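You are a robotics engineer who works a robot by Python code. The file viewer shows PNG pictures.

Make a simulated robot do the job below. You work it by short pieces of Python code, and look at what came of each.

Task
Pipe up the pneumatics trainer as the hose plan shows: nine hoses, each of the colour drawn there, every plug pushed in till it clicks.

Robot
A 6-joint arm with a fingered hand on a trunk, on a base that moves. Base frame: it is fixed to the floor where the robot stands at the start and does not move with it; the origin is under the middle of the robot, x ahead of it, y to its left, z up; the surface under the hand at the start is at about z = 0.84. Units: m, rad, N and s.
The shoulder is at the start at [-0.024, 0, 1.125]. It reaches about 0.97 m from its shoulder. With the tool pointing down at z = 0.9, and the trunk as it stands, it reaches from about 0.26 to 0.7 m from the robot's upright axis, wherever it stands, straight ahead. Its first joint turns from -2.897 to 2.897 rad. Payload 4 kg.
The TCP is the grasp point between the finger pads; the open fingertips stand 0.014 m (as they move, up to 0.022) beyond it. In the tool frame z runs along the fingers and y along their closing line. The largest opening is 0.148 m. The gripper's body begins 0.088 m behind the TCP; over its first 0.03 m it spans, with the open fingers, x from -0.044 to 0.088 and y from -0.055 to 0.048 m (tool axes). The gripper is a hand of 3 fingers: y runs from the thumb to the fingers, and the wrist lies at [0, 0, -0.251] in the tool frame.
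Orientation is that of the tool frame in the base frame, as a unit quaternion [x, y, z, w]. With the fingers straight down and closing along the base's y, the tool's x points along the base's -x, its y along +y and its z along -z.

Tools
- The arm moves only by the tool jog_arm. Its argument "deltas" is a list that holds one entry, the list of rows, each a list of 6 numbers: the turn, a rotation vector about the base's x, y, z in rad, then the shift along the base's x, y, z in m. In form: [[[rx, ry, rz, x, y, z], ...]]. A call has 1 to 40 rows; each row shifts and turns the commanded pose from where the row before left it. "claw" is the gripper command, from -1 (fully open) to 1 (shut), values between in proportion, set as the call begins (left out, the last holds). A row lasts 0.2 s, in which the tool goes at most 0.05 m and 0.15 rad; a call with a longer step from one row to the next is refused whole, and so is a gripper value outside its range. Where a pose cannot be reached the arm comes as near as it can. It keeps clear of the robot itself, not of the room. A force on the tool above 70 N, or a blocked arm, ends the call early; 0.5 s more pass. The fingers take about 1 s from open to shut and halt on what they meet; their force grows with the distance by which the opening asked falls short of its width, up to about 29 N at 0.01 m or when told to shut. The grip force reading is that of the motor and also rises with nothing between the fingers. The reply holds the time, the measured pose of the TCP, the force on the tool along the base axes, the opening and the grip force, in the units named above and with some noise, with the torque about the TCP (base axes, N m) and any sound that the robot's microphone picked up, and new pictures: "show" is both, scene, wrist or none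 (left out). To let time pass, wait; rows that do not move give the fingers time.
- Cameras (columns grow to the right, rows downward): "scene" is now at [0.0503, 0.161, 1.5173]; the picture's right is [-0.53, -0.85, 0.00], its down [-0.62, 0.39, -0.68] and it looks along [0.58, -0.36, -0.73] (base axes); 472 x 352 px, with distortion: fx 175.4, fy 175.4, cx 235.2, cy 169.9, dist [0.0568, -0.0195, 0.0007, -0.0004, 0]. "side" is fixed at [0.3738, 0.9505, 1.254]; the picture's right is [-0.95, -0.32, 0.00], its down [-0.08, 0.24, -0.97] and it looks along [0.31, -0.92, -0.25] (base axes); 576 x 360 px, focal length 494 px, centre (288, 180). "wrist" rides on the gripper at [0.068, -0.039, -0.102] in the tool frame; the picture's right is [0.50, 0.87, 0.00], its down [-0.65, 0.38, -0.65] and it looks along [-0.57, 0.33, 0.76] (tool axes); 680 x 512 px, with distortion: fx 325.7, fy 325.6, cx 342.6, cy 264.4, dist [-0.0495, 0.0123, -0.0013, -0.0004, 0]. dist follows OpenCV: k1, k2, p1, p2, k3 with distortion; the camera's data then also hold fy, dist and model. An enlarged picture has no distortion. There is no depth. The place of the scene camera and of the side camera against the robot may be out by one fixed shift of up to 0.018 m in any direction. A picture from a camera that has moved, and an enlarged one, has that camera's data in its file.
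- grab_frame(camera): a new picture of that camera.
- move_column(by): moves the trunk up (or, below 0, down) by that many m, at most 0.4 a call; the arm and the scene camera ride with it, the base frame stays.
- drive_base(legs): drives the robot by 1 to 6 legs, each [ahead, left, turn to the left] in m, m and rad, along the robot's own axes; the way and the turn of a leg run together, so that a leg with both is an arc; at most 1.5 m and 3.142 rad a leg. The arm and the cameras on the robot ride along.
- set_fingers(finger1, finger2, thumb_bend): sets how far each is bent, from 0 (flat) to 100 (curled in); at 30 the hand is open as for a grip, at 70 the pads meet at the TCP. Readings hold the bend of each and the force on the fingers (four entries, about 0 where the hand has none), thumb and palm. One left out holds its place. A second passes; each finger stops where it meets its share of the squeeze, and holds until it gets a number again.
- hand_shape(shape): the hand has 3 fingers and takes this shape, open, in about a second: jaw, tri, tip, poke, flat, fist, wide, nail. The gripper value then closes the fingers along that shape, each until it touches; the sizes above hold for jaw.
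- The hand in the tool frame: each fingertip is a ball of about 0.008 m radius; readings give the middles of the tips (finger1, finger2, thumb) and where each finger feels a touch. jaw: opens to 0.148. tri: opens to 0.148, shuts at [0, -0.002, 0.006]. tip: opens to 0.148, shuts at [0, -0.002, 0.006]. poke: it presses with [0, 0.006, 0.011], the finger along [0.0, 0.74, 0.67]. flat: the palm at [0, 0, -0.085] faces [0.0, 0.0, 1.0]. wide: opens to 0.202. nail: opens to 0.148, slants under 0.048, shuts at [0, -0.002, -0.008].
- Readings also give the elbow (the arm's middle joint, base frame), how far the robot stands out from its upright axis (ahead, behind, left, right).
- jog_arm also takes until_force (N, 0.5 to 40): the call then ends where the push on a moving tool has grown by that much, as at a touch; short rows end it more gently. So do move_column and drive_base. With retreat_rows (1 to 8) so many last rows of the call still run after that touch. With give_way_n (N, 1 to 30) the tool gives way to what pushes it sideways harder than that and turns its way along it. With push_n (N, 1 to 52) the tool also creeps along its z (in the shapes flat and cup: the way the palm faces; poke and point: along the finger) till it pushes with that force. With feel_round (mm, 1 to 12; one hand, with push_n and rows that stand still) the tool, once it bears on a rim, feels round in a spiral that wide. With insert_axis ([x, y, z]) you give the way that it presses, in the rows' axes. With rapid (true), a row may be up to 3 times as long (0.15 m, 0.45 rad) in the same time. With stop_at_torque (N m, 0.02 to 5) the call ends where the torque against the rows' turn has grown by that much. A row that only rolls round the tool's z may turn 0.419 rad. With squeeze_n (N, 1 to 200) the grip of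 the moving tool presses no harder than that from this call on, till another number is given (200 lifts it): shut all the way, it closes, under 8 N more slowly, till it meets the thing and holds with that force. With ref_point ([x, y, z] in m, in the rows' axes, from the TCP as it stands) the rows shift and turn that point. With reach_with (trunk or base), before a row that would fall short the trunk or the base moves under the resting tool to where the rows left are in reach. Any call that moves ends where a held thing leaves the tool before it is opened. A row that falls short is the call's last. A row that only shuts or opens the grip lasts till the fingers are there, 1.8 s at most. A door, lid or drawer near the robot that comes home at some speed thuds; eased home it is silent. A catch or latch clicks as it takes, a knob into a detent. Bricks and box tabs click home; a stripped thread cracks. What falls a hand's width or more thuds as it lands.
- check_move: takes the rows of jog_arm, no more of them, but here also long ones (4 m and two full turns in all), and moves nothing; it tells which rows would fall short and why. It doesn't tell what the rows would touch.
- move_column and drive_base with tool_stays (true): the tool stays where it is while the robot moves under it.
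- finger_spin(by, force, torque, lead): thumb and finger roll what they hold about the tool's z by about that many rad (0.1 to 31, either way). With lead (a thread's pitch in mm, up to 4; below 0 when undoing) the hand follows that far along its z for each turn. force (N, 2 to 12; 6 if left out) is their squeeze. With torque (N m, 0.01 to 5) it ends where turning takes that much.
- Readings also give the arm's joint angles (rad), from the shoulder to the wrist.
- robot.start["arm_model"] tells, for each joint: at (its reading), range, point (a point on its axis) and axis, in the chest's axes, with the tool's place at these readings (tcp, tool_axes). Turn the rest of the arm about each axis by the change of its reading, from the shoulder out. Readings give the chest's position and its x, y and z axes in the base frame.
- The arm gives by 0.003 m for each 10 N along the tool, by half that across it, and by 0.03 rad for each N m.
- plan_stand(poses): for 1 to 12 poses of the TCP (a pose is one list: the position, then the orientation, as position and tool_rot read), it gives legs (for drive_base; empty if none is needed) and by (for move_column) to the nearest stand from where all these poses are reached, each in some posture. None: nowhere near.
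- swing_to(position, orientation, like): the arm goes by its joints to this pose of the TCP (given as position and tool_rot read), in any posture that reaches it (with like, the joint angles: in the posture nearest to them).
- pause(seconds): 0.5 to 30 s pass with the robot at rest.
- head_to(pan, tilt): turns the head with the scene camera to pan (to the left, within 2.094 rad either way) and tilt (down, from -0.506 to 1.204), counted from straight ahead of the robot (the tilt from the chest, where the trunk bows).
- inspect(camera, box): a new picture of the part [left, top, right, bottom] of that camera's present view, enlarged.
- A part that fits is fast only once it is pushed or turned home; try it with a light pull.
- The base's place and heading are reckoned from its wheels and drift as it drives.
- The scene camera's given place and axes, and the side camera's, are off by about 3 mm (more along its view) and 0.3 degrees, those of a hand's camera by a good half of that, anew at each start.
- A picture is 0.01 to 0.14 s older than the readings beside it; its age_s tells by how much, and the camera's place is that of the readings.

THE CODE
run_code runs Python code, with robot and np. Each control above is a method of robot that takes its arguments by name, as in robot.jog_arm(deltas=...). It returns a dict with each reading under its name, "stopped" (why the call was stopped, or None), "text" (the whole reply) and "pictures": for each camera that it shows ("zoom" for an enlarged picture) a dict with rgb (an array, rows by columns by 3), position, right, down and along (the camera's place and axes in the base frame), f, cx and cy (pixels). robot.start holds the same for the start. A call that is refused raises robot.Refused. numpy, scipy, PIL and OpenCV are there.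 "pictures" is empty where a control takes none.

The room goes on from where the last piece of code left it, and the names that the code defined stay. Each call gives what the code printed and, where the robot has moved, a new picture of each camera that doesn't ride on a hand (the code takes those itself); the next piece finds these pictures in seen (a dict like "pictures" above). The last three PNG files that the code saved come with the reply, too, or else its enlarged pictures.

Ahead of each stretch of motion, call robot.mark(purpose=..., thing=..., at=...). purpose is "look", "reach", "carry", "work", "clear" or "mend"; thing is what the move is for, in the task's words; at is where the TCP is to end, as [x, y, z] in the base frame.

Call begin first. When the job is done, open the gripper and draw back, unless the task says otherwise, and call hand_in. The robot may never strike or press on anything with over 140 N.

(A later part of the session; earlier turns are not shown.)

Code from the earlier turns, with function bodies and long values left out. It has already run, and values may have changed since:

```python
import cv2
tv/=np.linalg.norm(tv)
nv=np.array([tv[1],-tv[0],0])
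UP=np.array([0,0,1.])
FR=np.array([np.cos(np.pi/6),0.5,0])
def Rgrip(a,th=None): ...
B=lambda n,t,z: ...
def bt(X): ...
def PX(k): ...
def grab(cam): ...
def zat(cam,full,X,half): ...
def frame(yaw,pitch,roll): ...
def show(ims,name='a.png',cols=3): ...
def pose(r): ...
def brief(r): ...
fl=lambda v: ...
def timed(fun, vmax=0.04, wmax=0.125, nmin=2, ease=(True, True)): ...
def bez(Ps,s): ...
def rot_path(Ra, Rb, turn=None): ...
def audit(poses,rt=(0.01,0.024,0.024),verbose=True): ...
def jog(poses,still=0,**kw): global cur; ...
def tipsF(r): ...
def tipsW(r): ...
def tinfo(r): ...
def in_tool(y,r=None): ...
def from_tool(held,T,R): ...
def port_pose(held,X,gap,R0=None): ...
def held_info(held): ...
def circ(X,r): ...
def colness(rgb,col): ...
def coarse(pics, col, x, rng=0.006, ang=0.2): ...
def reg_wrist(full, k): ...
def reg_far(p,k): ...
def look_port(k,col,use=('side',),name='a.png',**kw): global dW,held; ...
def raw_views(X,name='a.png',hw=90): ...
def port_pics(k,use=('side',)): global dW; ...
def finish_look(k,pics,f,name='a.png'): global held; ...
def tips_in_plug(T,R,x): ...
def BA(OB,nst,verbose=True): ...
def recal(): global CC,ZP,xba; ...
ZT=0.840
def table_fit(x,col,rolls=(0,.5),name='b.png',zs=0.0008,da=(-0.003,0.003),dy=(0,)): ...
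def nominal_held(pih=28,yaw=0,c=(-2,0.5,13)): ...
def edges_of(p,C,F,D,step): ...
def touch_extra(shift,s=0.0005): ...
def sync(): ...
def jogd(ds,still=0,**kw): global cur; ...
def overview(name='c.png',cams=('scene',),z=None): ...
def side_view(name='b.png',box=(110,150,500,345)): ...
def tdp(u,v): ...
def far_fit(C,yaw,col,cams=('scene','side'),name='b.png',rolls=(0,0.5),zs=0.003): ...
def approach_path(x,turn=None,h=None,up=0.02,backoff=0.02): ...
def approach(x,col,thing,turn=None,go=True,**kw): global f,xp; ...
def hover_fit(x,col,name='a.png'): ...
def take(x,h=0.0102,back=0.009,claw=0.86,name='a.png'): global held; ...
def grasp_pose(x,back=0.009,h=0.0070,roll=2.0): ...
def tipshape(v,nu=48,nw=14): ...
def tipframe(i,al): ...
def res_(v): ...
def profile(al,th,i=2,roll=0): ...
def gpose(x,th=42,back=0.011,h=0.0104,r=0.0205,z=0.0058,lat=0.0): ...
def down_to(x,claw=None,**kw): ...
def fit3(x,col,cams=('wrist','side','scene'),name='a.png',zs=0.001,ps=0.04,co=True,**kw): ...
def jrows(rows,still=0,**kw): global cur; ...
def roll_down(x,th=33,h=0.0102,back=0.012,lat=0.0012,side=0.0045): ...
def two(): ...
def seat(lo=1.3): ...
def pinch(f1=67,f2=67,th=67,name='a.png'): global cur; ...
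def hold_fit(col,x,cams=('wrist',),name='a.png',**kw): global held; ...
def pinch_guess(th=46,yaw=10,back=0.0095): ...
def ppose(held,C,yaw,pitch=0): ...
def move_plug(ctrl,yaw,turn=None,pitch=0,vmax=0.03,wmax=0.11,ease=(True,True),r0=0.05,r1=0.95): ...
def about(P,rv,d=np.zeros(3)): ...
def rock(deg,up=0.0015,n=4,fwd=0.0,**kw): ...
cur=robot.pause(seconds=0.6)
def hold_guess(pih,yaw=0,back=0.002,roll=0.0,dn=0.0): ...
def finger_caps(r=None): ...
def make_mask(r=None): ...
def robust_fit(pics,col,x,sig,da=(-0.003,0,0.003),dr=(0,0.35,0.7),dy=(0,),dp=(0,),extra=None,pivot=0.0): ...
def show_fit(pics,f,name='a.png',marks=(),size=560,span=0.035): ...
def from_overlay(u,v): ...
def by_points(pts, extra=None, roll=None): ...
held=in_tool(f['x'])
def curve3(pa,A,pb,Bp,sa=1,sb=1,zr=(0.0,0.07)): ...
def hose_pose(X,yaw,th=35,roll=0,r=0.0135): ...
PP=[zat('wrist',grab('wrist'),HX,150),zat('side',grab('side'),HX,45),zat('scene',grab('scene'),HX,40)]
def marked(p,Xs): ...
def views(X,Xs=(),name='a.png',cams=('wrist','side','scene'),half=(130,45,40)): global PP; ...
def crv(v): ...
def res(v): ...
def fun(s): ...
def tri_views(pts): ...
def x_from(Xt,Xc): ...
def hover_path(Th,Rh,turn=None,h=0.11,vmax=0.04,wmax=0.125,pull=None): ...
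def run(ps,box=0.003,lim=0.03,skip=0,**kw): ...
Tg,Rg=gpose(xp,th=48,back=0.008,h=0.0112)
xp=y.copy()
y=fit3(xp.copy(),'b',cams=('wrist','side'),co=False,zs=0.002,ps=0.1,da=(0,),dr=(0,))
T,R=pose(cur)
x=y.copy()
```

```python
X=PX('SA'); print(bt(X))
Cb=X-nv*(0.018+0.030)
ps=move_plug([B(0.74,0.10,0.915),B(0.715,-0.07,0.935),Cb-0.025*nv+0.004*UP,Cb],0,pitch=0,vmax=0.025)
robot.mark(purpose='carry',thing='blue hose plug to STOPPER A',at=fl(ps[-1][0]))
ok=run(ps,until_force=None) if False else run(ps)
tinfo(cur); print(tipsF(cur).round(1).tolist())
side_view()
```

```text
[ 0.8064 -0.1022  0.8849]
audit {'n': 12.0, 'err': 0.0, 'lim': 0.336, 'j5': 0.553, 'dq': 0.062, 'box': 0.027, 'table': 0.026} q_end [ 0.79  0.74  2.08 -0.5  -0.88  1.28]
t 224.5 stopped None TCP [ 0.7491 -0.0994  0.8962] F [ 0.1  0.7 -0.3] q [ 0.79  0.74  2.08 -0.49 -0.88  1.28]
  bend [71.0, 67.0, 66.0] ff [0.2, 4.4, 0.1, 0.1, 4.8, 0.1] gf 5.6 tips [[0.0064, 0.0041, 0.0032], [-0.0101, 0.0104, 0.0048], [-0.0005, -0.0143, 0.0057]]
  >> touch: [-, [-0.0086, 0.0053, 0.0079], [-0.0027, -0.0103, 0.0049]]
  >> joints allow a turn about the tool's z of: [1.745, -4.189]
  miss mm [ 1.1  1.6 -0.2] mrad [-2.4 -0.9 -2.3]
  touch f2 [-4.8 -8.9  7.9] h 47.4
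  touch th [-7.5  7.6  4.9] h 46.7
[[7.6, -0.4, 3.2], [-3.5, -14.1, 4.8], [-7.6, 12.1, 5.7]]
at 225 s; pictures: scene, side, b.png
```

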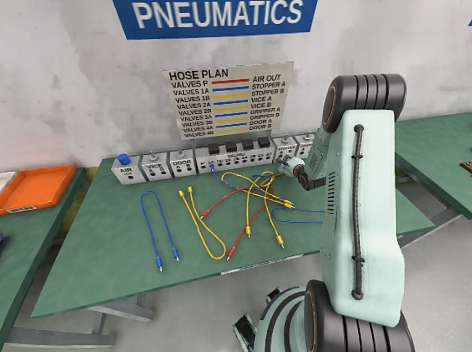

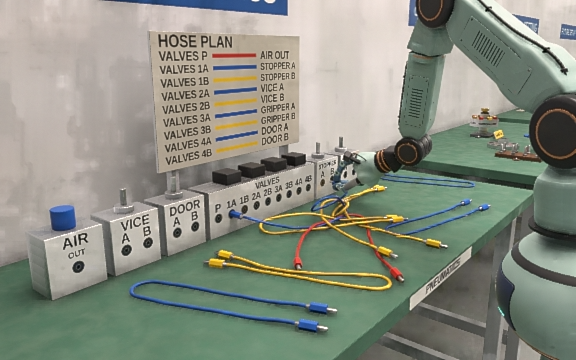

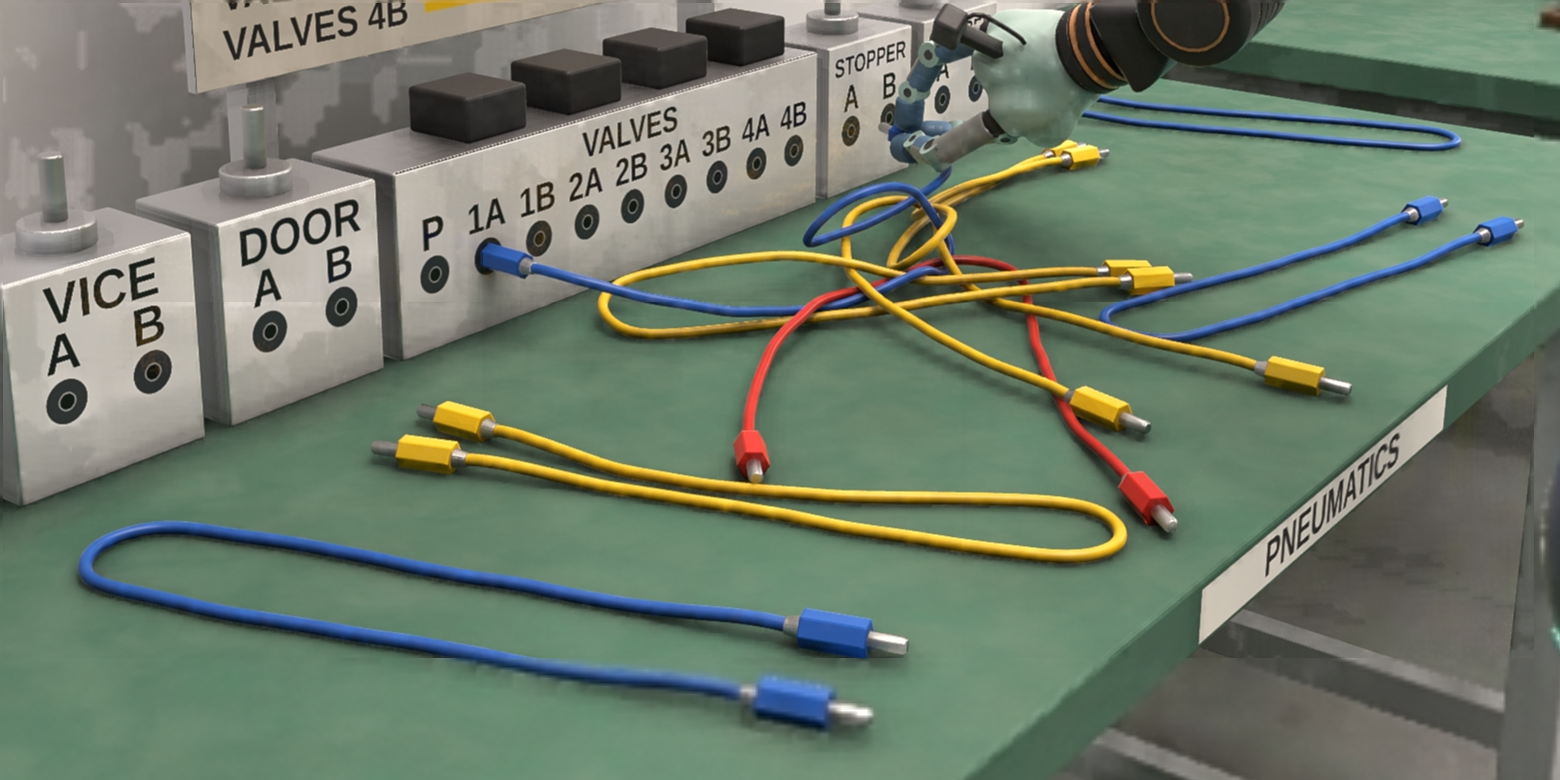

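```python
sync(); T,R=pose(cur); x=from_tool(held,T,R)
views(x[:3],np.array([x[:3]-0.03*nv,x[:3]+0.05*nv]),'a.png',('wrist','side','scene'))
```

```text
at 225 s; pictures: a.png
```

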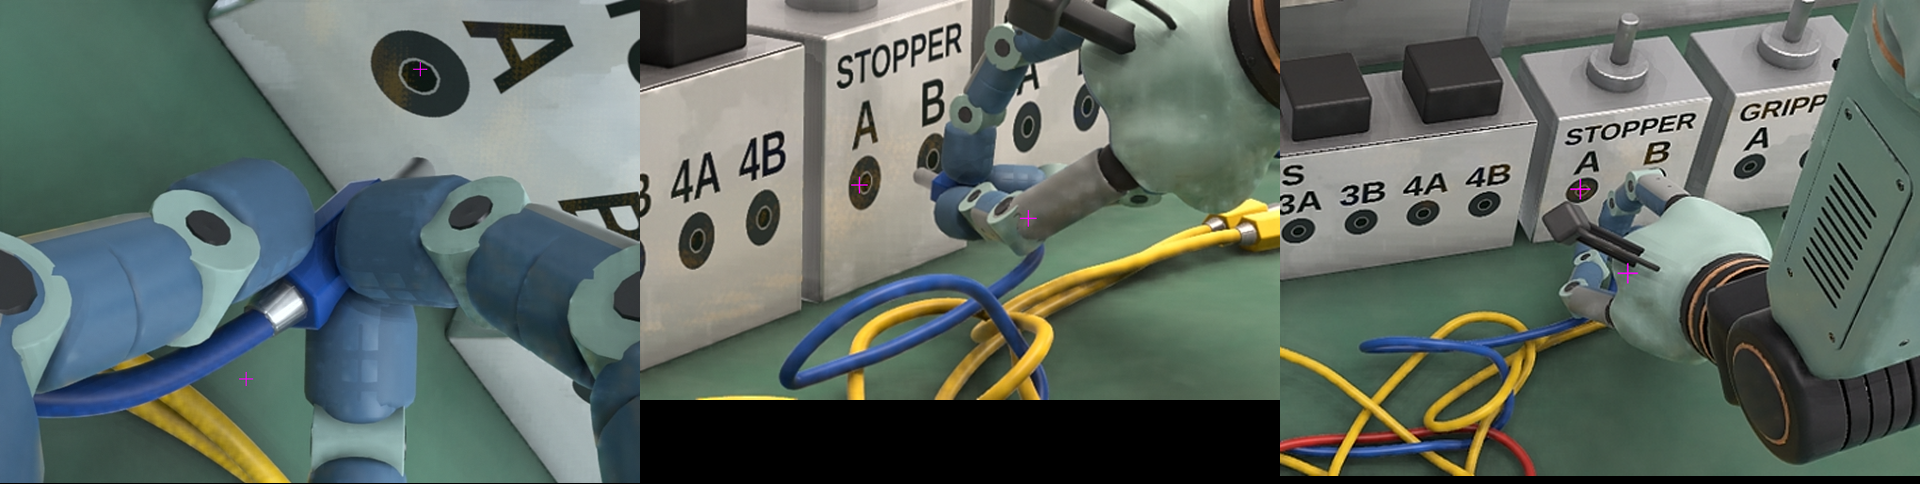

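```python
pics=port_pics('SA',use=('side','scene')); print(dW)
x0=x.copy(); x0[:3]+=dW; x0[3]=np.radians(-18); x0[4]=np.radians(10); x0[5]=0.5
f=robust_fit(pics[:2],'b',x0,(.003,.003,.003,.15,.15,.3),da=(-0.003,0,0.003),dr=(0,),dy=(-0.1,0,0.1),dp=(-0.1,0.1),extra=touch_extra(dW,0.002))
show_fit(pics,f,'a.png',marks=[circ(PX('SA'),0.004)],span=0.04)
```

```text
wrist reg [ 0.8 -0.7 -0.3] [('4B', np.float64(11.06), 70), ('SA', np.float64(11.13), 72)]
   side reg [-0.1 -0.  -0.1] 3
   scene reg [ 0.1 -0.1  0.1] 2
[ 0.0005 -0.001  -0.0003]
plug [ 0.7582 -0.1037  0.8863] [-16.1   6.6  20.5] [50, 38] 0.43
at 225 s; pictures: a.png
```

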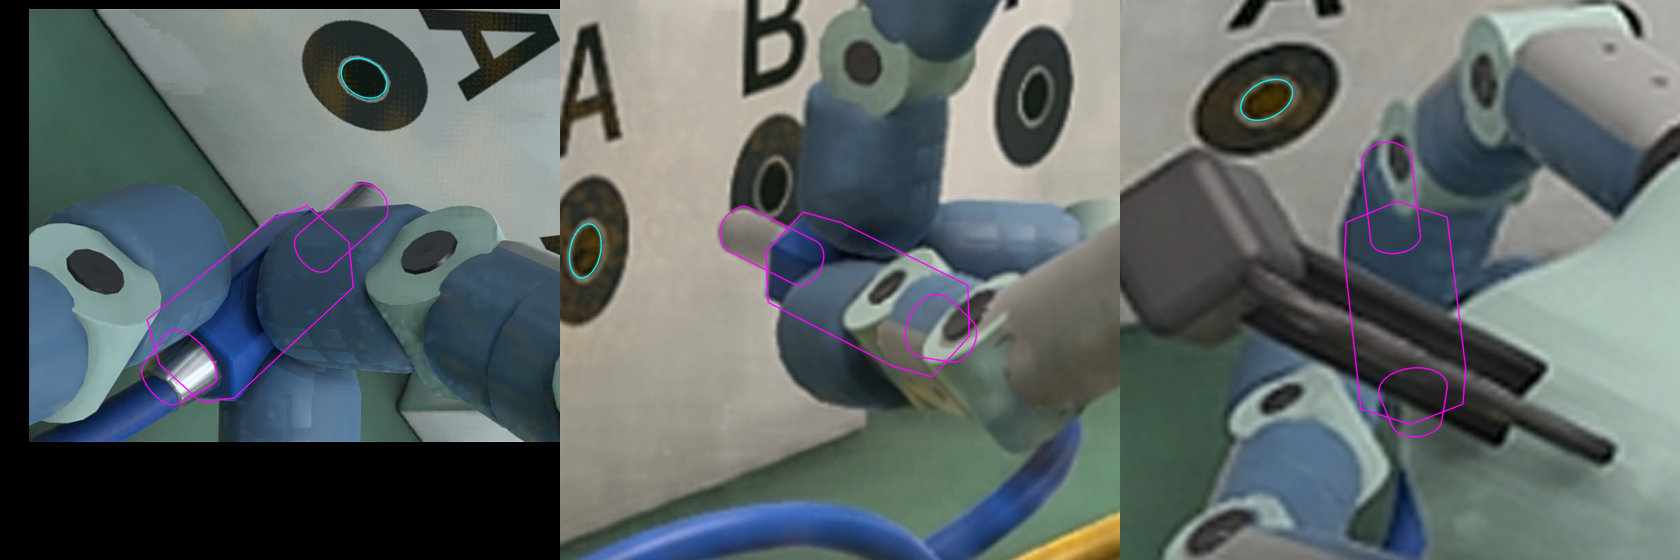

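```python
y=by_points([(30,365,200),(-20,175,386),(30,735,228)],extra=touch_extra(dW,0.004),roll=0.0); print(bt(y[:3]),np.degrees(y[3:]))
for yy in (y,f['x']):
    z=yy.copy(); z[5]=0; z[:3]-=dW; h_=in_tool(z); held_info(h_); print(tips_in_plug(*pose(cur),z).round(1).tolist())
show_fit(pics[:2],dict(x=np.r_[y[:5],0.4],n=0,rms=0),'a.png',size=700,span=0.03)
```

```text
point res [ 0.2 -0.2 -0.   0.1  0.   0.2]
[ 0.757  -0.1025  0.8891] [-15.7725   1.2346   0.    ]
held c [-1.2 -1.  10.1] pitch-in-hand 31.2 yaw -12.7
   f2 touch in plug [-1.9 -8.5 -2. ] tip [ -2.8 -14.    0.6]
   th touch in plug [-9.4  6.7 -2.6] tip [-9.8 11.3 -3. ]
[[-1.7, 0.2, 11.1], [-2.8, -14.0, 0.5], [-9.8, 11.3, -3.2]]
held c [-3.  -2.1 12.6] pitch-in-hand 36.7 yaw -12.9
   f2 touch in plug [-3.2 -7.8  1.1] tip [ -3.8 -13.3   3.8]
   th touch in plug [-10.8   7.4   1.3] tip [-11.3  12.    0.9]
[[-3.2, 0.9, 13.9], [-4.2, -13.3, 3.3], [-11.3, 12.0, -0.4]]
plug [ 0.757  -0.1025  0.8891] [-15.8   1.2  22.9] 0 0
at 225 s; pictures: a.png
```

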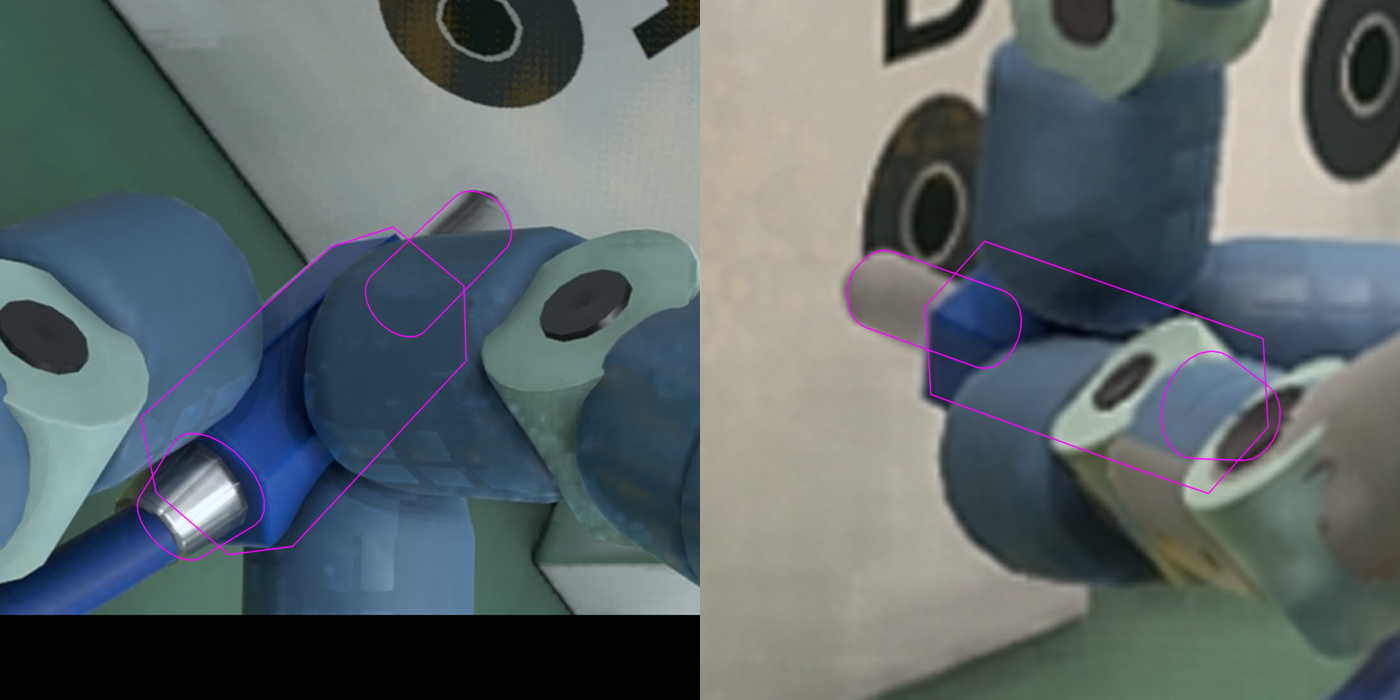

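```python
z=f['x'].copy(); z[:3]-=dW; held=in_tool(z)
def align(k,gap,frac=1.0,n=None,off=np.zeros(3),**kw):
    Ta,Ra=pose(cur); Tb,Rb=port_pose(held,PX(k)-dW+off,gap,Ra); rp=rot_path(Ra,Rb); Ca=Ta+Ra@held[0]; Cb=Tb+Rb@held[0]
    ps=timed(lambda s:(Ca+(Cb-Ca)*s-rp(s*frac)@held[0],rp(s*frac)),vmax=0.008,wmax=0.08,nmin=2)
    return run(ps,**kw)
robot.mark(purpose='carry',thing='blue hose plug to STOPPER A',at=fl(port_pose(held,PX('SA')-dW,0.014,pose(cur)[1])[0]))
align('SA',0.014,frac=0.85,claw=0.87,squeeze_n=10); tinfo(cur); print(tipsF(cur).round(1).tolist())
def measure(k,col,use=('side',),name='a.png',**kw):
    global f,pics
    pics=port_pics(k,use=use); T,R=pose(cur); x0=from_tool(held,T,R); x0[:3]+=dW
    f=robust_fit(pics,col,x0,(.003,.003,.003,.15,.15,.3),**dict(dict(da=(-0.002,0,0.002),dr=(0,),dy=(-0.1,0,0.1),dp=(-0.08,0.08),extra=touch_extra(dW,0.002)),**kw))
    finish_look(k,pics,f,name)
measure('SA','b')
```

```text
audit {'n': 5.0, 'err': 0.0, 'lim': 0.5, 'j5': 0.783, 'dq': 0.14, 'box': 0.032, 'table': 0.031} q_end [ 0.88  0.75  1.95 -0.98 -0.78  1.51]
t 225.9 stopped None TCP [ 0.7539 -0.1013  0.8947] F [ 0.  -0.6 -0.5] q [ 0.88  0.75  1.94 -0.98 -0.78  1.52]
  bend [72.0, 68.0, 66.0] ff [1.5, 5.1, 0.0, 0.0, 5.7, 0.0] gf 5.5 tips [[0.0057, 0.0041, 0.0014], [-0.0094, 0.0096, 0.004], [-0.0005, -0.0143, 0.0057]]
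  >> touch: [[0.0003, 0.0023, 0.0088], [-0.008, 0.0052, 0.0093], [-0.0027, -0.0089, 0.0046]]
  >> joints allow a turn about the tool's z of: [1.396, -4.538]
  miss mm [ 1.1 -0.2 -0.4] mrad [ 7.6 -0.6 -1.4]
  touch f1 [ 1.4 -1.8  8.8] h 51.6
  touch f2 [-4.3 -8.5  9.3] h 46.5
  touch th [-6.8  6.4  4.6] h 47.6
[[7.0, -0.7, 1.4], [-3.3, -13.0, 4.0], [-7.6, 12.1, 5.7]]
  wrist reg [ 0.2 -1.  -0.6] [('4B', np.float64(10.99), 72), ('SA', np.float64(11.08), 72)]
   side reg [-0.1 -0.  -0.2] 2
plug [ 0.7633 -0.1021  0.8845] [-1.  -2.4 26.2] [53, 52] 0.36
  TIP vs port mm [-13.2  -0.5  -1.7]
held c [-3.6 -2.  13. ] pitch-in-hand 33.3 yaw -11.4
   f1 touch in plug [-0.8  2.7  5.9] tip [-4.1  6.9 13.6]
   f2 touch in plug [-2.2 -5.8  4.3] tip [-5.1 -8.9  9.9]
   th touch in plug [-10.3   6.6  -1. ] tip [-11.   11.3  -4.6]
at 226 s; pictures: scene, side, a.png
```

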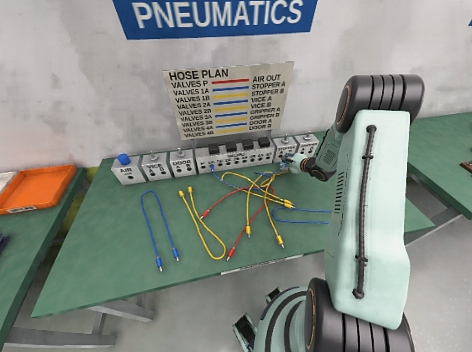

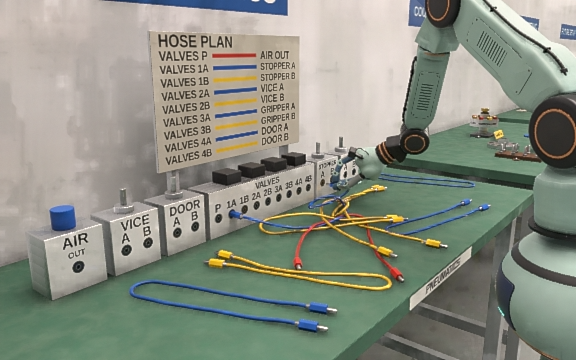

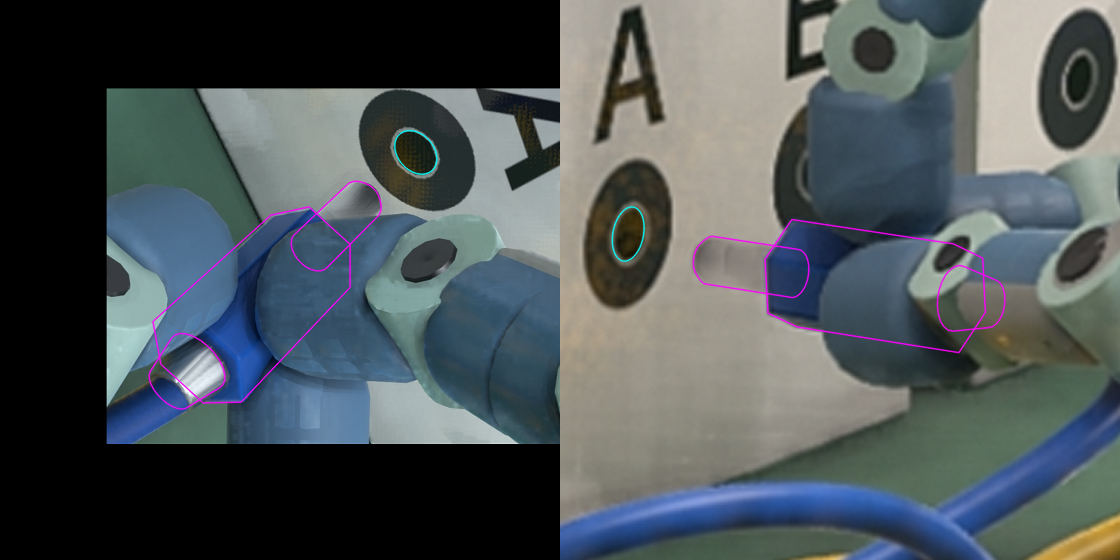

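```python
def enter(k,depth=0.012,uf=6,g0=0.004,off=np.zeros(3),**kw):
    Ta,Ra=pose(cur); X=PX(k)-dW+off; Tb,Rb=port_pose(held,X,g0,Ra); rp=rot_path(Ra,Rb); Ca=Ta+Ra@held[0]; Cb=Tb+Rb@held[0]
    n=max(2,int(np.ceil(np.linalg.norm(Cb-Ca)/0.004))); ps=[]
    for s in np.arange(1,n+1)/n:
        u=min(1,s*1.4); d=Cb-Ca; dn=(d@nv)*nv; ps.append((Ca+dn*s+(d-dn)*u-rp(u)@held[0],rp(u)))
    m=int(np.ceil((depth+g0)/0.002)); ps+=[(Tb+nv*(depth+g0)*i/m,Rb) for i in range(1,m+1)]
    robot.mark(purpose='work',thing='push the plug into its port',at=fl(ps[-1][0]))
    audit(ps); jog(ps,until_force=uf,**kw); sync(); tinfo(cur); x=from_tool(held,*pose(cur)); print('tip depth by held',(bt(x[:3]+0.03*frame(*x[3:])[:,0]-X)*1e3).round(1),tipsF(cur).round(1).tolist())
enter('SA',depth=0.011,uf=5)
def peek(k,name='a.png',cams=('wrist','side')):
    global PP
    PP=[zat(c,grab(c),PX(k)-0.015*nv,{'wrist':90,'side':30,'scene':26}[c]) for c in cams]
    show([cv2.resize(p['rgb'],(int(p['rgb'].shape[1]*512/p['rgb'].shape[0]),512),interpolation=cv2.INTER_CUBIC) for p in PP],name)
peek('SA')
```

```text
audit {'n': 11.0, 'err': 0.0, 'lim': 0.631, 'j5': 0.799, 'dq': 0.022, 'box': 0.007, 'table': 0.032} q_end [ 0.86  0.79  1.87 -0.98 -0.8   1.53]
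t 228.7 stopped stopped in row 11: the force on the tool changed by as much as was asked; the commanded pose now lies on the row's line, as far along as the tool got TCP [ 0.7739 -0.1018  0.8939] F [ 0.8 -0.3  0.5] q [ 0.87  0.78  1.88 -0.98 -0.81  1.52]
  bend [72.0, 67.0, 67.0] ff [2.2, 6.6, 0.0, 0.0, 7.2, 0.0] gf 7.4 tips [[0.005, 0.0023, 0.0026], [-0.0105, 0.0097, 0.0056], [-0.0005, -0.0143, 0.0057]]
  >> touch: [[0.0022, 0.0029, 0.0099], [-0.0077, 0.0054, 0.0083], [-0.0035, -0.0091, 0.005]]
  >> joints allow a turn about the tool's z of: [1.396, -4.538]
  >> stopped in row 11: the force on the tool changed by as much as was asked; the commanded pose now lies on the row's line, as far along as the tool got
  miss mm [-4.2 -0.5 -1.8] mrad [-1.5  2.3  3.1]
  touch f1 [ 3.4 -1.4  9.9] h 52.7
  touch f2 [-4.  -8.5  8.3] h 47.3
  touch th [-7.6  6.1  5. ] h 46.4
tip depth by held [ 4.6 -0.6 -0.4] [[5.5, 0.5, 2.6], [-4.2, -13.7, 5.6], [-7.6, 12.1, 5.7]]
at 229 s; pictures: scene, side, a.png
```

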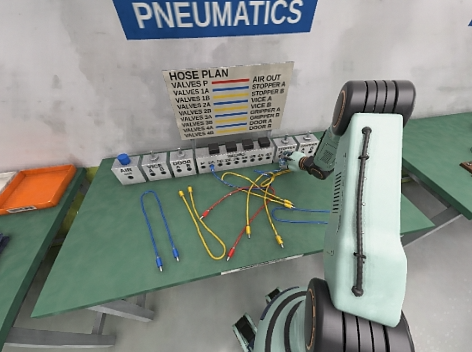

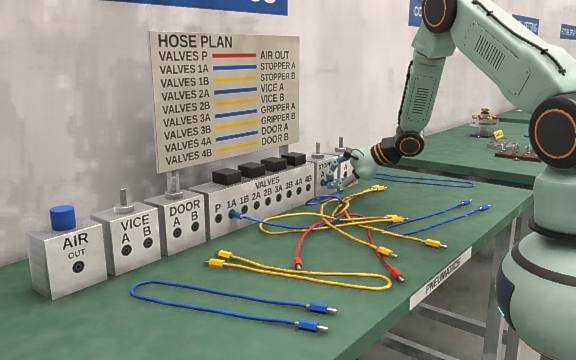

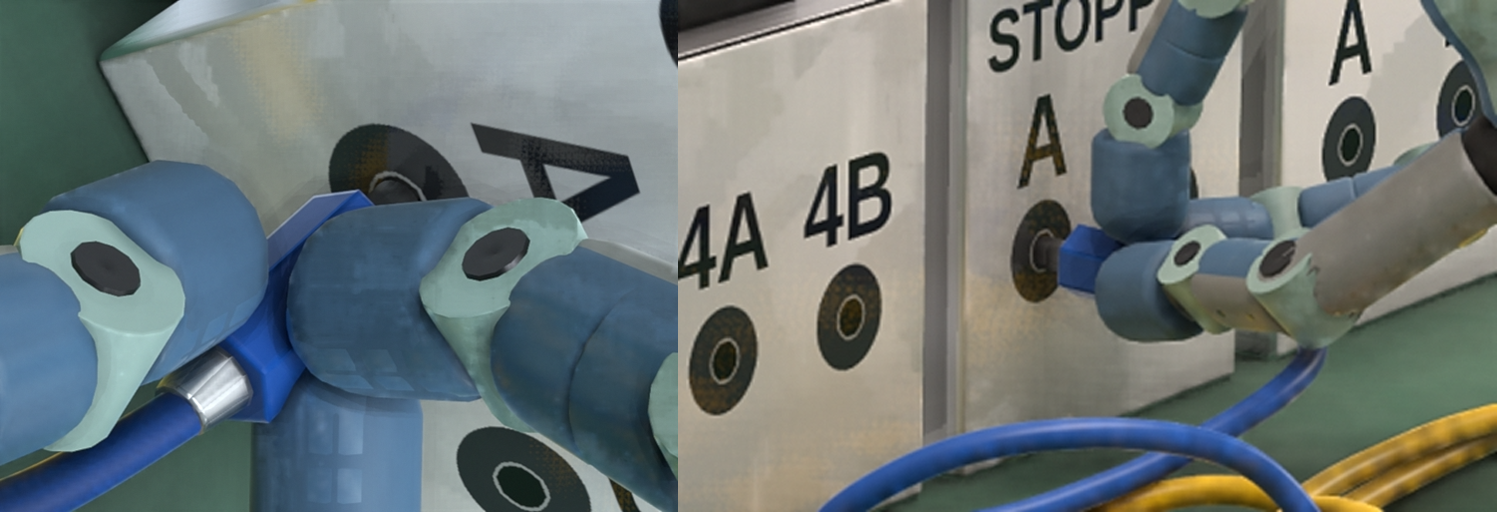

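```python
T0=pose(cur)[0]
jogd([(0,0,0)]+[(2,0,0)]*9,until_force=18,claw=0.88,squeeze_n=14); print(tipsF(cur).round(1).tolist())
peek('SA')
```

```text
t 231.0 stopped None TCP [ 0.7857 -0.1024  0.8986] F [-11.6   0.4   5.2] q [ 0.85  0.79  1.84 -1.   -0.78  1.56]
  bend [74.0, 68.0, 66.0] ff [5.8, 11.3, 0.0, 0.0, 11.0, 0.0] gf 10.2 tips [[0.0018, 0.0, 0.0], [-0.0091, 0.0091, 0.0048], [-0.0002, -0.0133, 0.0052]]
  >> touch: [[-0.0022, 0.001, 0.0086], [-0.0104, 0.0042, 0.0119], [-0.0027, -0.01, 0.0051]]
  >> joints allow a turn about the tool's z of: [1.396, -4.538]
  touch f1 [-1.4 -2.   8.6] h 52.7
  touch f2 [-6.9 -8.8 11.9] h 46.1
  touch th [-7.3  7.3  5.1] h 49.8
  moved [14.5  0.1  3.9]
[[1.6, 0.9, 0.0], [-3.3, -12.4, 4.8], [-6.8, 11.4, 5.2]]
at 231 s; pictures: scene, side, a.png
```

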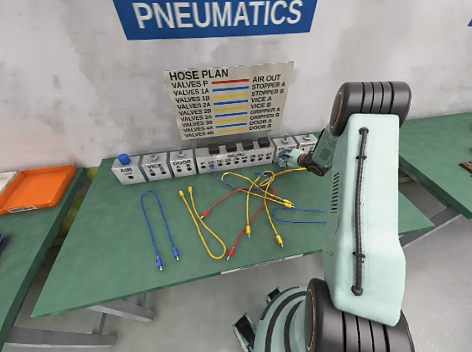

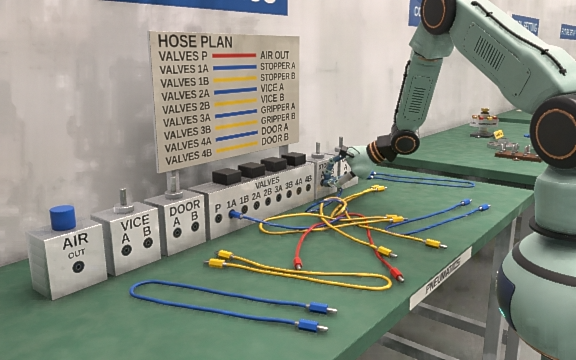

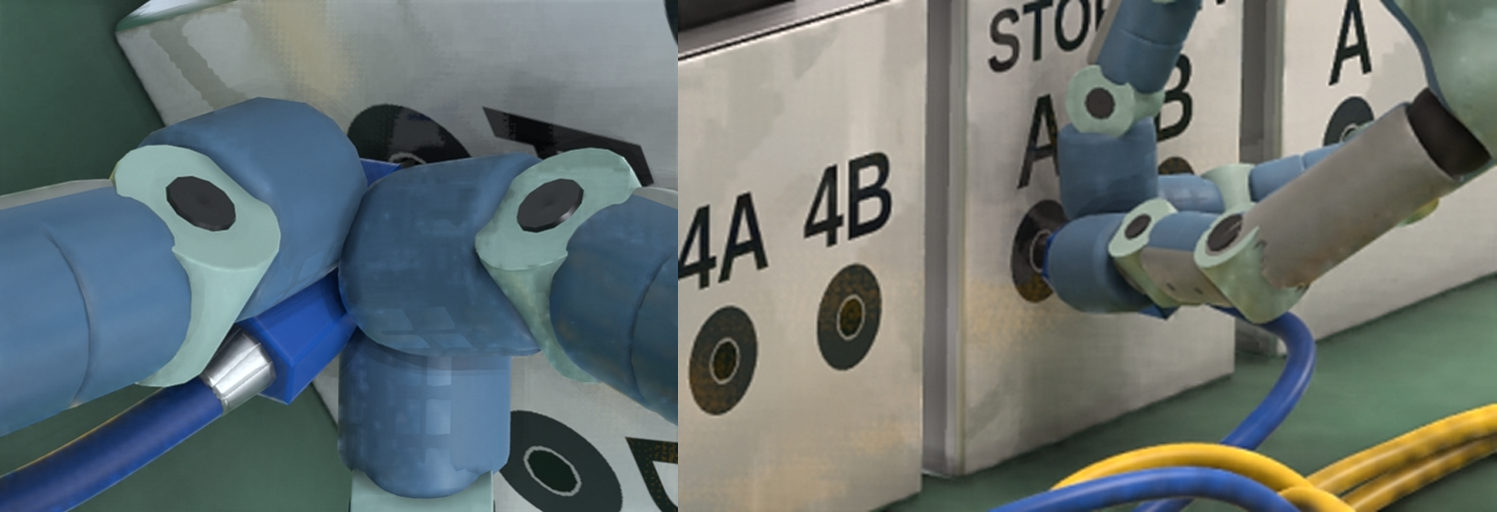

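```python
jogd([(0,0,0)]+[(2,0,0)]*3,until_force=10,claw=0.9,squeeze_n=20); print(tipsF(cur).round(1).tolist())
peek('SA')
```

```text
t 232.4 stopped None TCP [ 0.7922 -0.1027  0.8977] F [-14.4   0.    7.2] q [ 0.85  0.8   1.82 -1.   -0.77  1.58]
  bend [75.0, 68.0, 66.0] ff [8.0, 14.2, 0.0, 0.0, 15.1, 0.0] gf 13.9 tips [[-0.0004, 0.0003, -0.0028], [-0.0103, 0.008, 0.0059], [-0.0002, -0.0133, 0.0052]]
  >> touch: [[-0.0029, -0.0016, 0.0062], [-0.011, 0.0035, 0.0129], [-0.003, -0.0083, 0.0046]]
  >> joints allow a turn about the tool's z of: [1.396, -4.538]
  touch f1 [-3.3 -0.1  6.2] h 51.5
  touch f2 [-7.8 -8.5 12.9] h 43.9
  touch th [-6.7  5.7  4.6] h 49.6
  moved [ 4.4 -1.7 -0.3]
[[-0.2, -0.5, -2.8], [-4.9, -12.1, 5.9], [-6.8, 11.4, 5.2]]
at 232 s; pictures: scene, side, a.png
```

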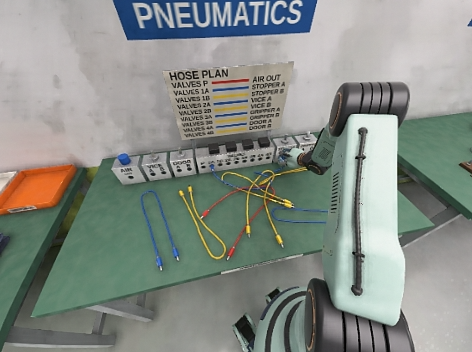

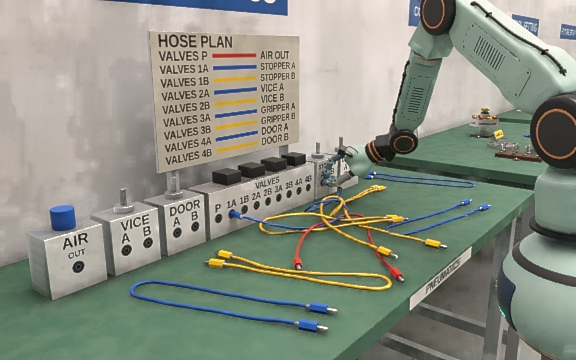

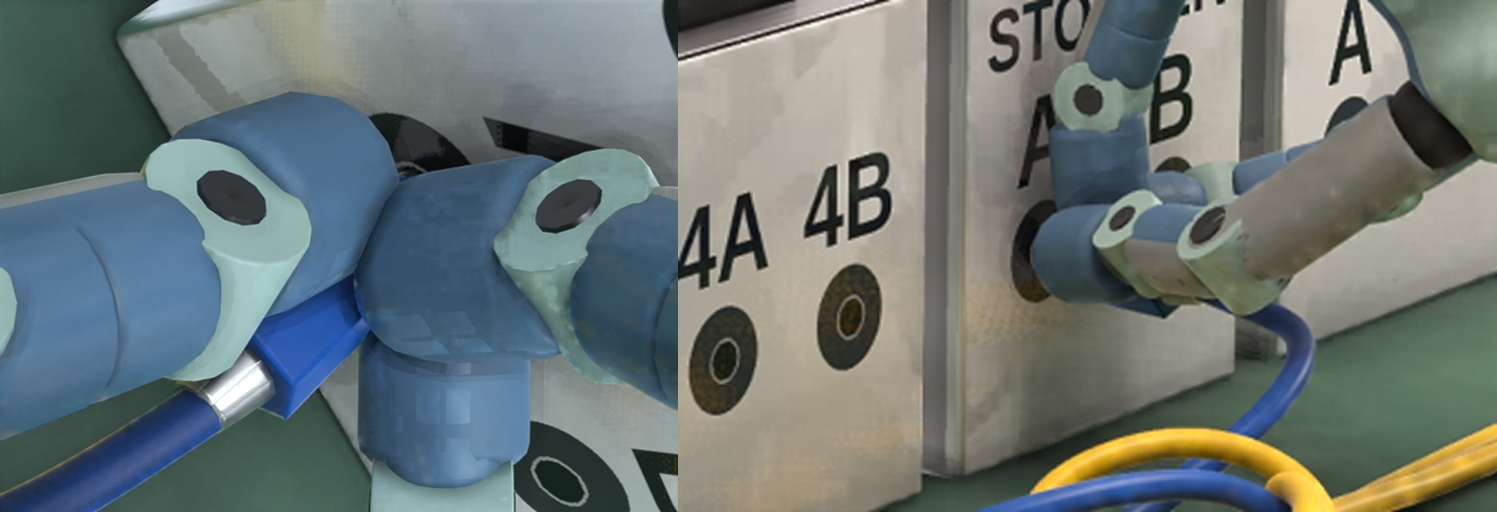

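```python
robot.mark(purpose='mend',thing='blue hose plug in STOPPER A',at=fl(pose(cur)[0]-0.02*nv))
jogd([(-3,0,0),(-3.5,0,0)],squeeze_n=5)
cur=robot.set_fingers(finger1=71,finger2=64.5,thumb_bend=64); brief(cur); tinfo(cur); sync(); print(tipsF(cur).round(1).tolist())
peek('SA')
```

```text
t 233.3 stopped None TCP [ 0.7908 -0.1026  0.8981] F [-1.5  1.8  4.7] q [ 0.85  0.8   1.83 -1.   -0.78  1.56]
  bend [74.0, 67.0, 66.0] ff [0.1, 8.0, 0.0, 0.1, 8.9, 0.0] gf 5.6 tips [[0.0018, 0.0015, 0.0007], [-0.0099, 0.0085, 0.0056], [0.0008, -0.0116, 0.0055]]
  >> touch: [-, [-0.01, 0.0038, 0.0131], [-0.004, -0.0095, 0.005]]
  >> joints allow a turn about the tool's z of: [1.396, -4.538]
  touch f2 [-6.8 -8.3 13.1] h 45.2
  touch th [-8.2  6.2  5. ] h 48.6
  moved [-0.4  1.8 -1.3]
t 234.6 stopped None TCP [ 0.7903 -0.1012  0.8963] F [-1.2  0.4  2.2] q [ 0.85  0.8   1.83 -1.   -0.78  1.56]
  bend [71.0, 65.0, 65.0] ff [1.9, 0.0, 0.0, 0.0, 0.4, 0.1] gf 0.7 tips [[0.0055, 0.0036, 0.0039], [-0.0134, 0.0105, 0.0053], [-0.0001, -0.0156, 0.0049]]
  >> mean force: [-0.76, 0.8, 2.57]
  >> touch: [[-0.0011, 0.0015, 0.0077], -, [-0.0048, -0.0109, 0.0047]]
  touch f1 [-0.2 -1.8  7.7] h 51.9
  touch th [-9.6  7.   4.7] h 45.8
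[[6.6, -0.4, 3.9], [-6.4, -15.8, 5.3], [-7.9, 13.5, 4.9]]
at 235 s; pictures: scene, side, a.png
```

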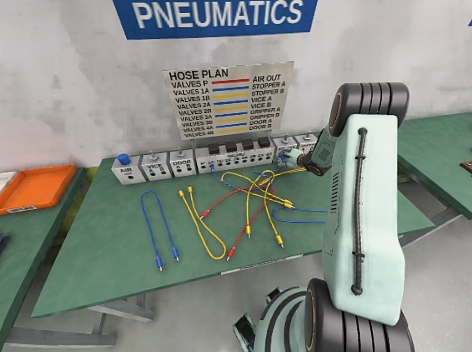

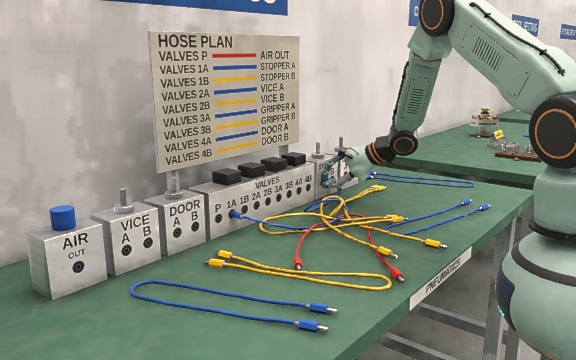

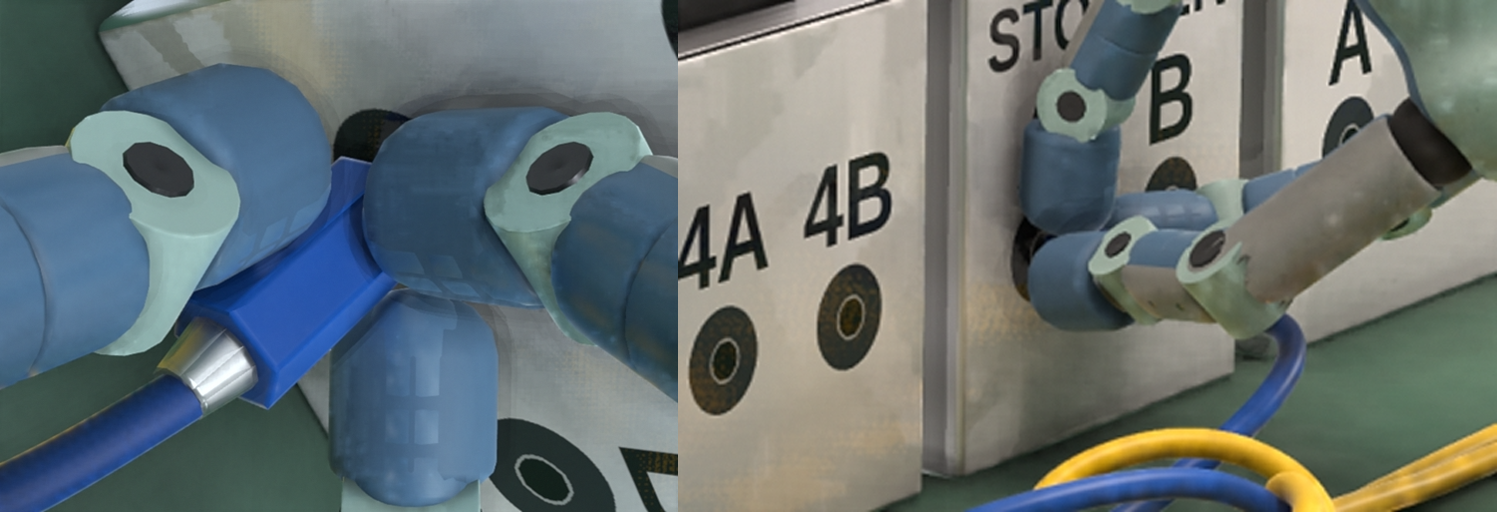

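```python
def in_port(k,col,depth=0.011,use=('side',),name='a.png',reg=False,dr=(0,0.35,0.7)):
    global f,pics
    X=PX(k); Wc=grab('wrist')
    if reg: globals()['dW']=reg_wrist(Wc,k)
    p=zat('wrist',Wc,np.array([X-0.045*nv,X+0.005*nv]),70); p['position']=p['position']+dW; pics=[p]
    for cam in use: pics.append(zat(cam,grab(cam),X-0.015*nv,36))
    def ex(C,F):
        a=F[:,0]; s=((X-C)@nv)/(a@nv); d=C+s*a-X; return np.r_[d@tv/0.0004,d[2]/0.0004]
    x0=np.r_[X-(0.030-depth)*nv,0,0,0]
    f=robust_fit(pics,col,x0,(.004,.002,.002,.1,.1,.4),da=(-0.003,0,0.003),dr=dr,dp=(0,0.08),extra=ex); y=f['x']; show_fit(pics,f,name,span=0.035)
    print('stem depth mm',round(((y[:3]+0.03*frame(*y[3:])[:,0]-X)@nv)*1e3,1)); return y
y=in_port('SA','b'); z=y.copy(); z[:3]-=dW; z[5]=0; print(tips_in_plug(*pose(cur),z).round(1).tolist())
```

```text
plug [ 0.7856 -0.1016  0.8844] [-1.4  2.5 20.8] [57, 16] 0.44
stem depth mm 9.1
[[9.9, 1.3, 14.9], [7.5, -14.9, 3.1], [-0.2, 13.4, 2.5]]
at 235 s; pictures: a.png
```

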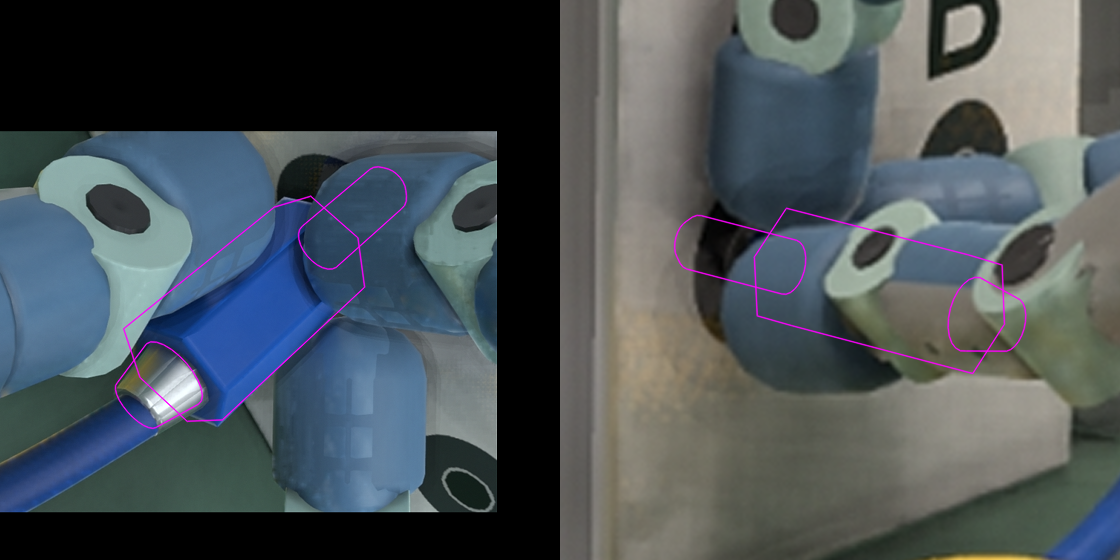

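```python
xz=y.copy(); xz[:3]-=dW
Ta,Ra=pose(cur); print('tilt',np.degrees(np.arccos(-Ra[2,2])))
Rb=Rgrip(nv,np.radians(57)); a=frame(*xz[3:])[:,0]; G=xz[:3]-0.0255*a; Tb=G-Rb@(-0.0045*FR+[0,0,0.006])
rp=rot_path(Ra,Rb); ps=timed(lambda s:(bez([Ta,Ta+0.004*UP-0.002*nv,Tb+0.002*UP,Tb],s),rp(np.clip((s-0.1)/0.9,0,1))),vmax=0.008,wmax=0.07)
robot.mark(purpose='mend',thing='blue hose plug in STOPPER A',at=fl(Tb))
run(ps,box=-0.01); tinfo(cur); print(tips_in_plug(*pose(cur),np.r_[xz[:5],0]).round(1).tolist())
y=in_port('SA','b'); 
```

```text
tilt 56.70983232403284
audit {'n': 6.0, 'err': 0.0, 'lim': 0.546, 'j5': 0.775, 'dq': 0.089, 'box': 0.0, 'table': 0.027} q_end [ 0.8   0.74  2.02 -0.6  -0.79  1.33]
t 236.1 stopped stopped in row 6: the held thing left the tool; the commanded pose is now the measured one TCP [ 0.7647 -0.1011  0.8933] F [-0.6  0.3  3.3] q [ 0.82  0.76  1.98 -0.7  -0.79  1.38]
  bend [70.0, 65.0, 64.0] ff [3.3, 0.0, 0.0, 0.1, 0.0, 0.0] gf 1.7 tips [[0.0079, 0.0029, 0.0053], [-0.0134, 0.0105, 0.0053], [-0.0001, -0.0156, 0.0049]]
  >> touch: [[0.0043, 0.0038, 0.013], -, -]
  >> joints allow a turn about the tool's z of: [1.571, -4.363]
  >> stopped in row 6: the held thing left the tool; the commanded pose is now the measured one
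  miss mm [ 7.3 -1.1  2.4] mrad [ 0.7 -7.3 56.8]
  touch f1 [ 5.6 -1.1 13. ] h 52.8
[[-12.9, 0.4, 14.2], [-19.4, -17.4, 1.9], [-23.0, 11.6, 0.8]]
plug [ 0.7879 -0.1025  0.8831] [1.  6.4 6.8] [60, 43] 0.4
stem depth mm 11.3
at 236 s; pictures: scene, side, a.png
```

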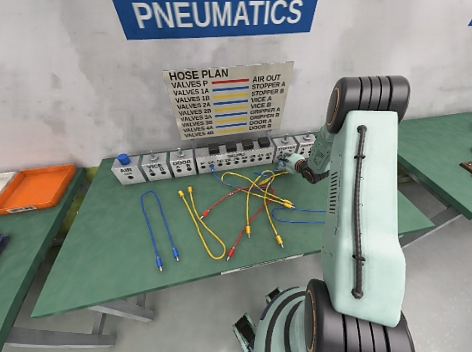

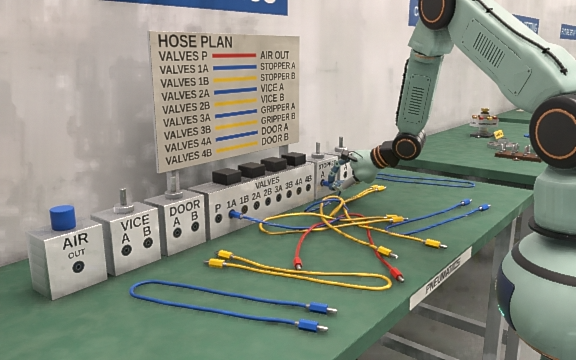

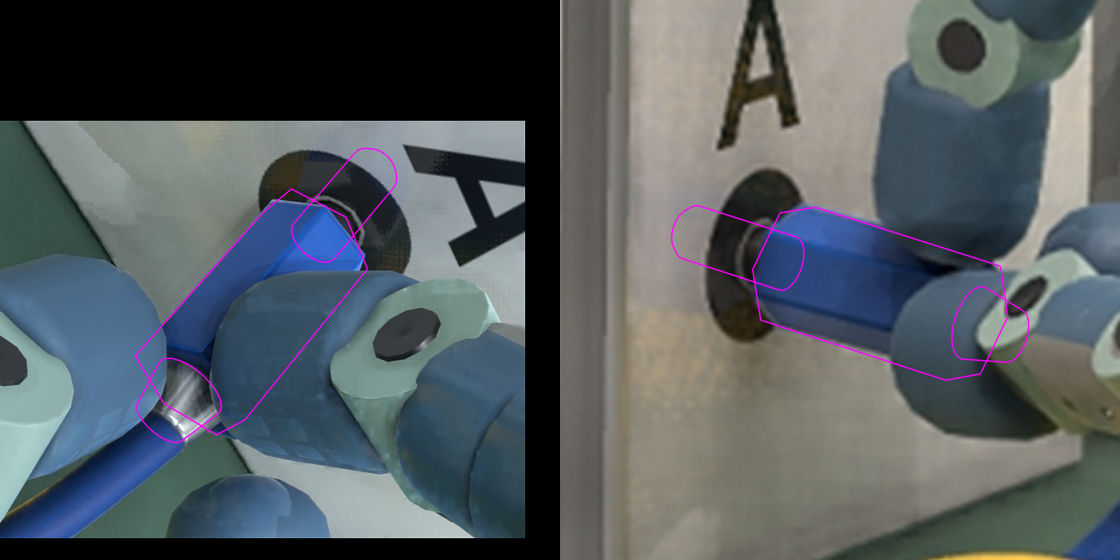

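```python
xz=y.copy(); xz[:3]-=dW
G=PX('SA')-dW-(0.030-0.0113+0.0255)*nv-0.001*UP; Tb=G-Rb@(-0.0045*FR+[0,0,0.006])
print(bt(Tb-pose(cur)[0])*1e3)
jog([(Tb,Rb)]); sync()
cur=robot.set_fingers(finger1=66,finger2=70,thumb_bend=70); brief(cur); tinfo(cur); sync(); print(tipsF(cur).round(1).tolist())
y=in_port('SA','b'); z=y.copy(); z[:3]-=dW; z[5]=0; print(tips_in_plug(*pose(cur),z).round(1).tolist())
```

```text
[-4.187   0.6101 -3.4684]
t 236.8 stopped None TCP [ 0.7607 -0.1014  0.8901] F [0.9 0.9 3.9] q [ 0.8   0.75  2.01 -0.61 -0.79  1.34]
  bend [67.0, 65.0, 64.0] ff [4.2, 0.0, 0.1, 0.0, 0.0, 0.1] gf 1.8 tips [[0.0115, 0.0057, 0.0071], [-0.0134, 0.0105, 0.0053], [-0.0001, -0.0156, 0.0049]]
  >> touch: [[0.0079, 0.0063, 0.014], -, -]
  >> joints allow a turn about the tool's z of: [1.571, -4.363]
  miss mm [ 1.2 -0.2 -1.5] mrad [ 2.3 -1.8  7.2]
t 238.1 stopped None TCP [ 0.7605 -0.1012  0.8902] F [-0.9  1.5  0.6] q [ 0.8   0.75  2.01 -0.61 -0.78  1.34]
  bend [66.0, 68.0, 68.0] ff [1.3, 0.0, 0.0, 0.0, 0.0, 0.1] gf 0.6 tips [[0.0134, 0.007, 0.0071], [-0.0109, 0.007, 0.0056], [0.0001, -0.0112, 0.0057]]
  >> mean force: [-0.49, 0.49, 1.28]
  >> touch: [[0.0064, 0.0061, 0.0109], -, -]
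  touch f1 [ 8.6 -2.1 10.9] h 51.4
[[15.1, 0.6, 7.1], [-5.9, -11.5, 5.6], [-5.5, 9.7, 5.7]]
plug [ 0.787  -0.102   0.8855] [-1.5 -0.3 21.1] [51, 50] 0.36
stem depth mm 10.5
[[-12.5, 0.2, 11.8], [-24.9, -12.3, -5.0], [-25.3, 8.9, -4.7]]
at 238 s; pictures: scene, side, a.png
```

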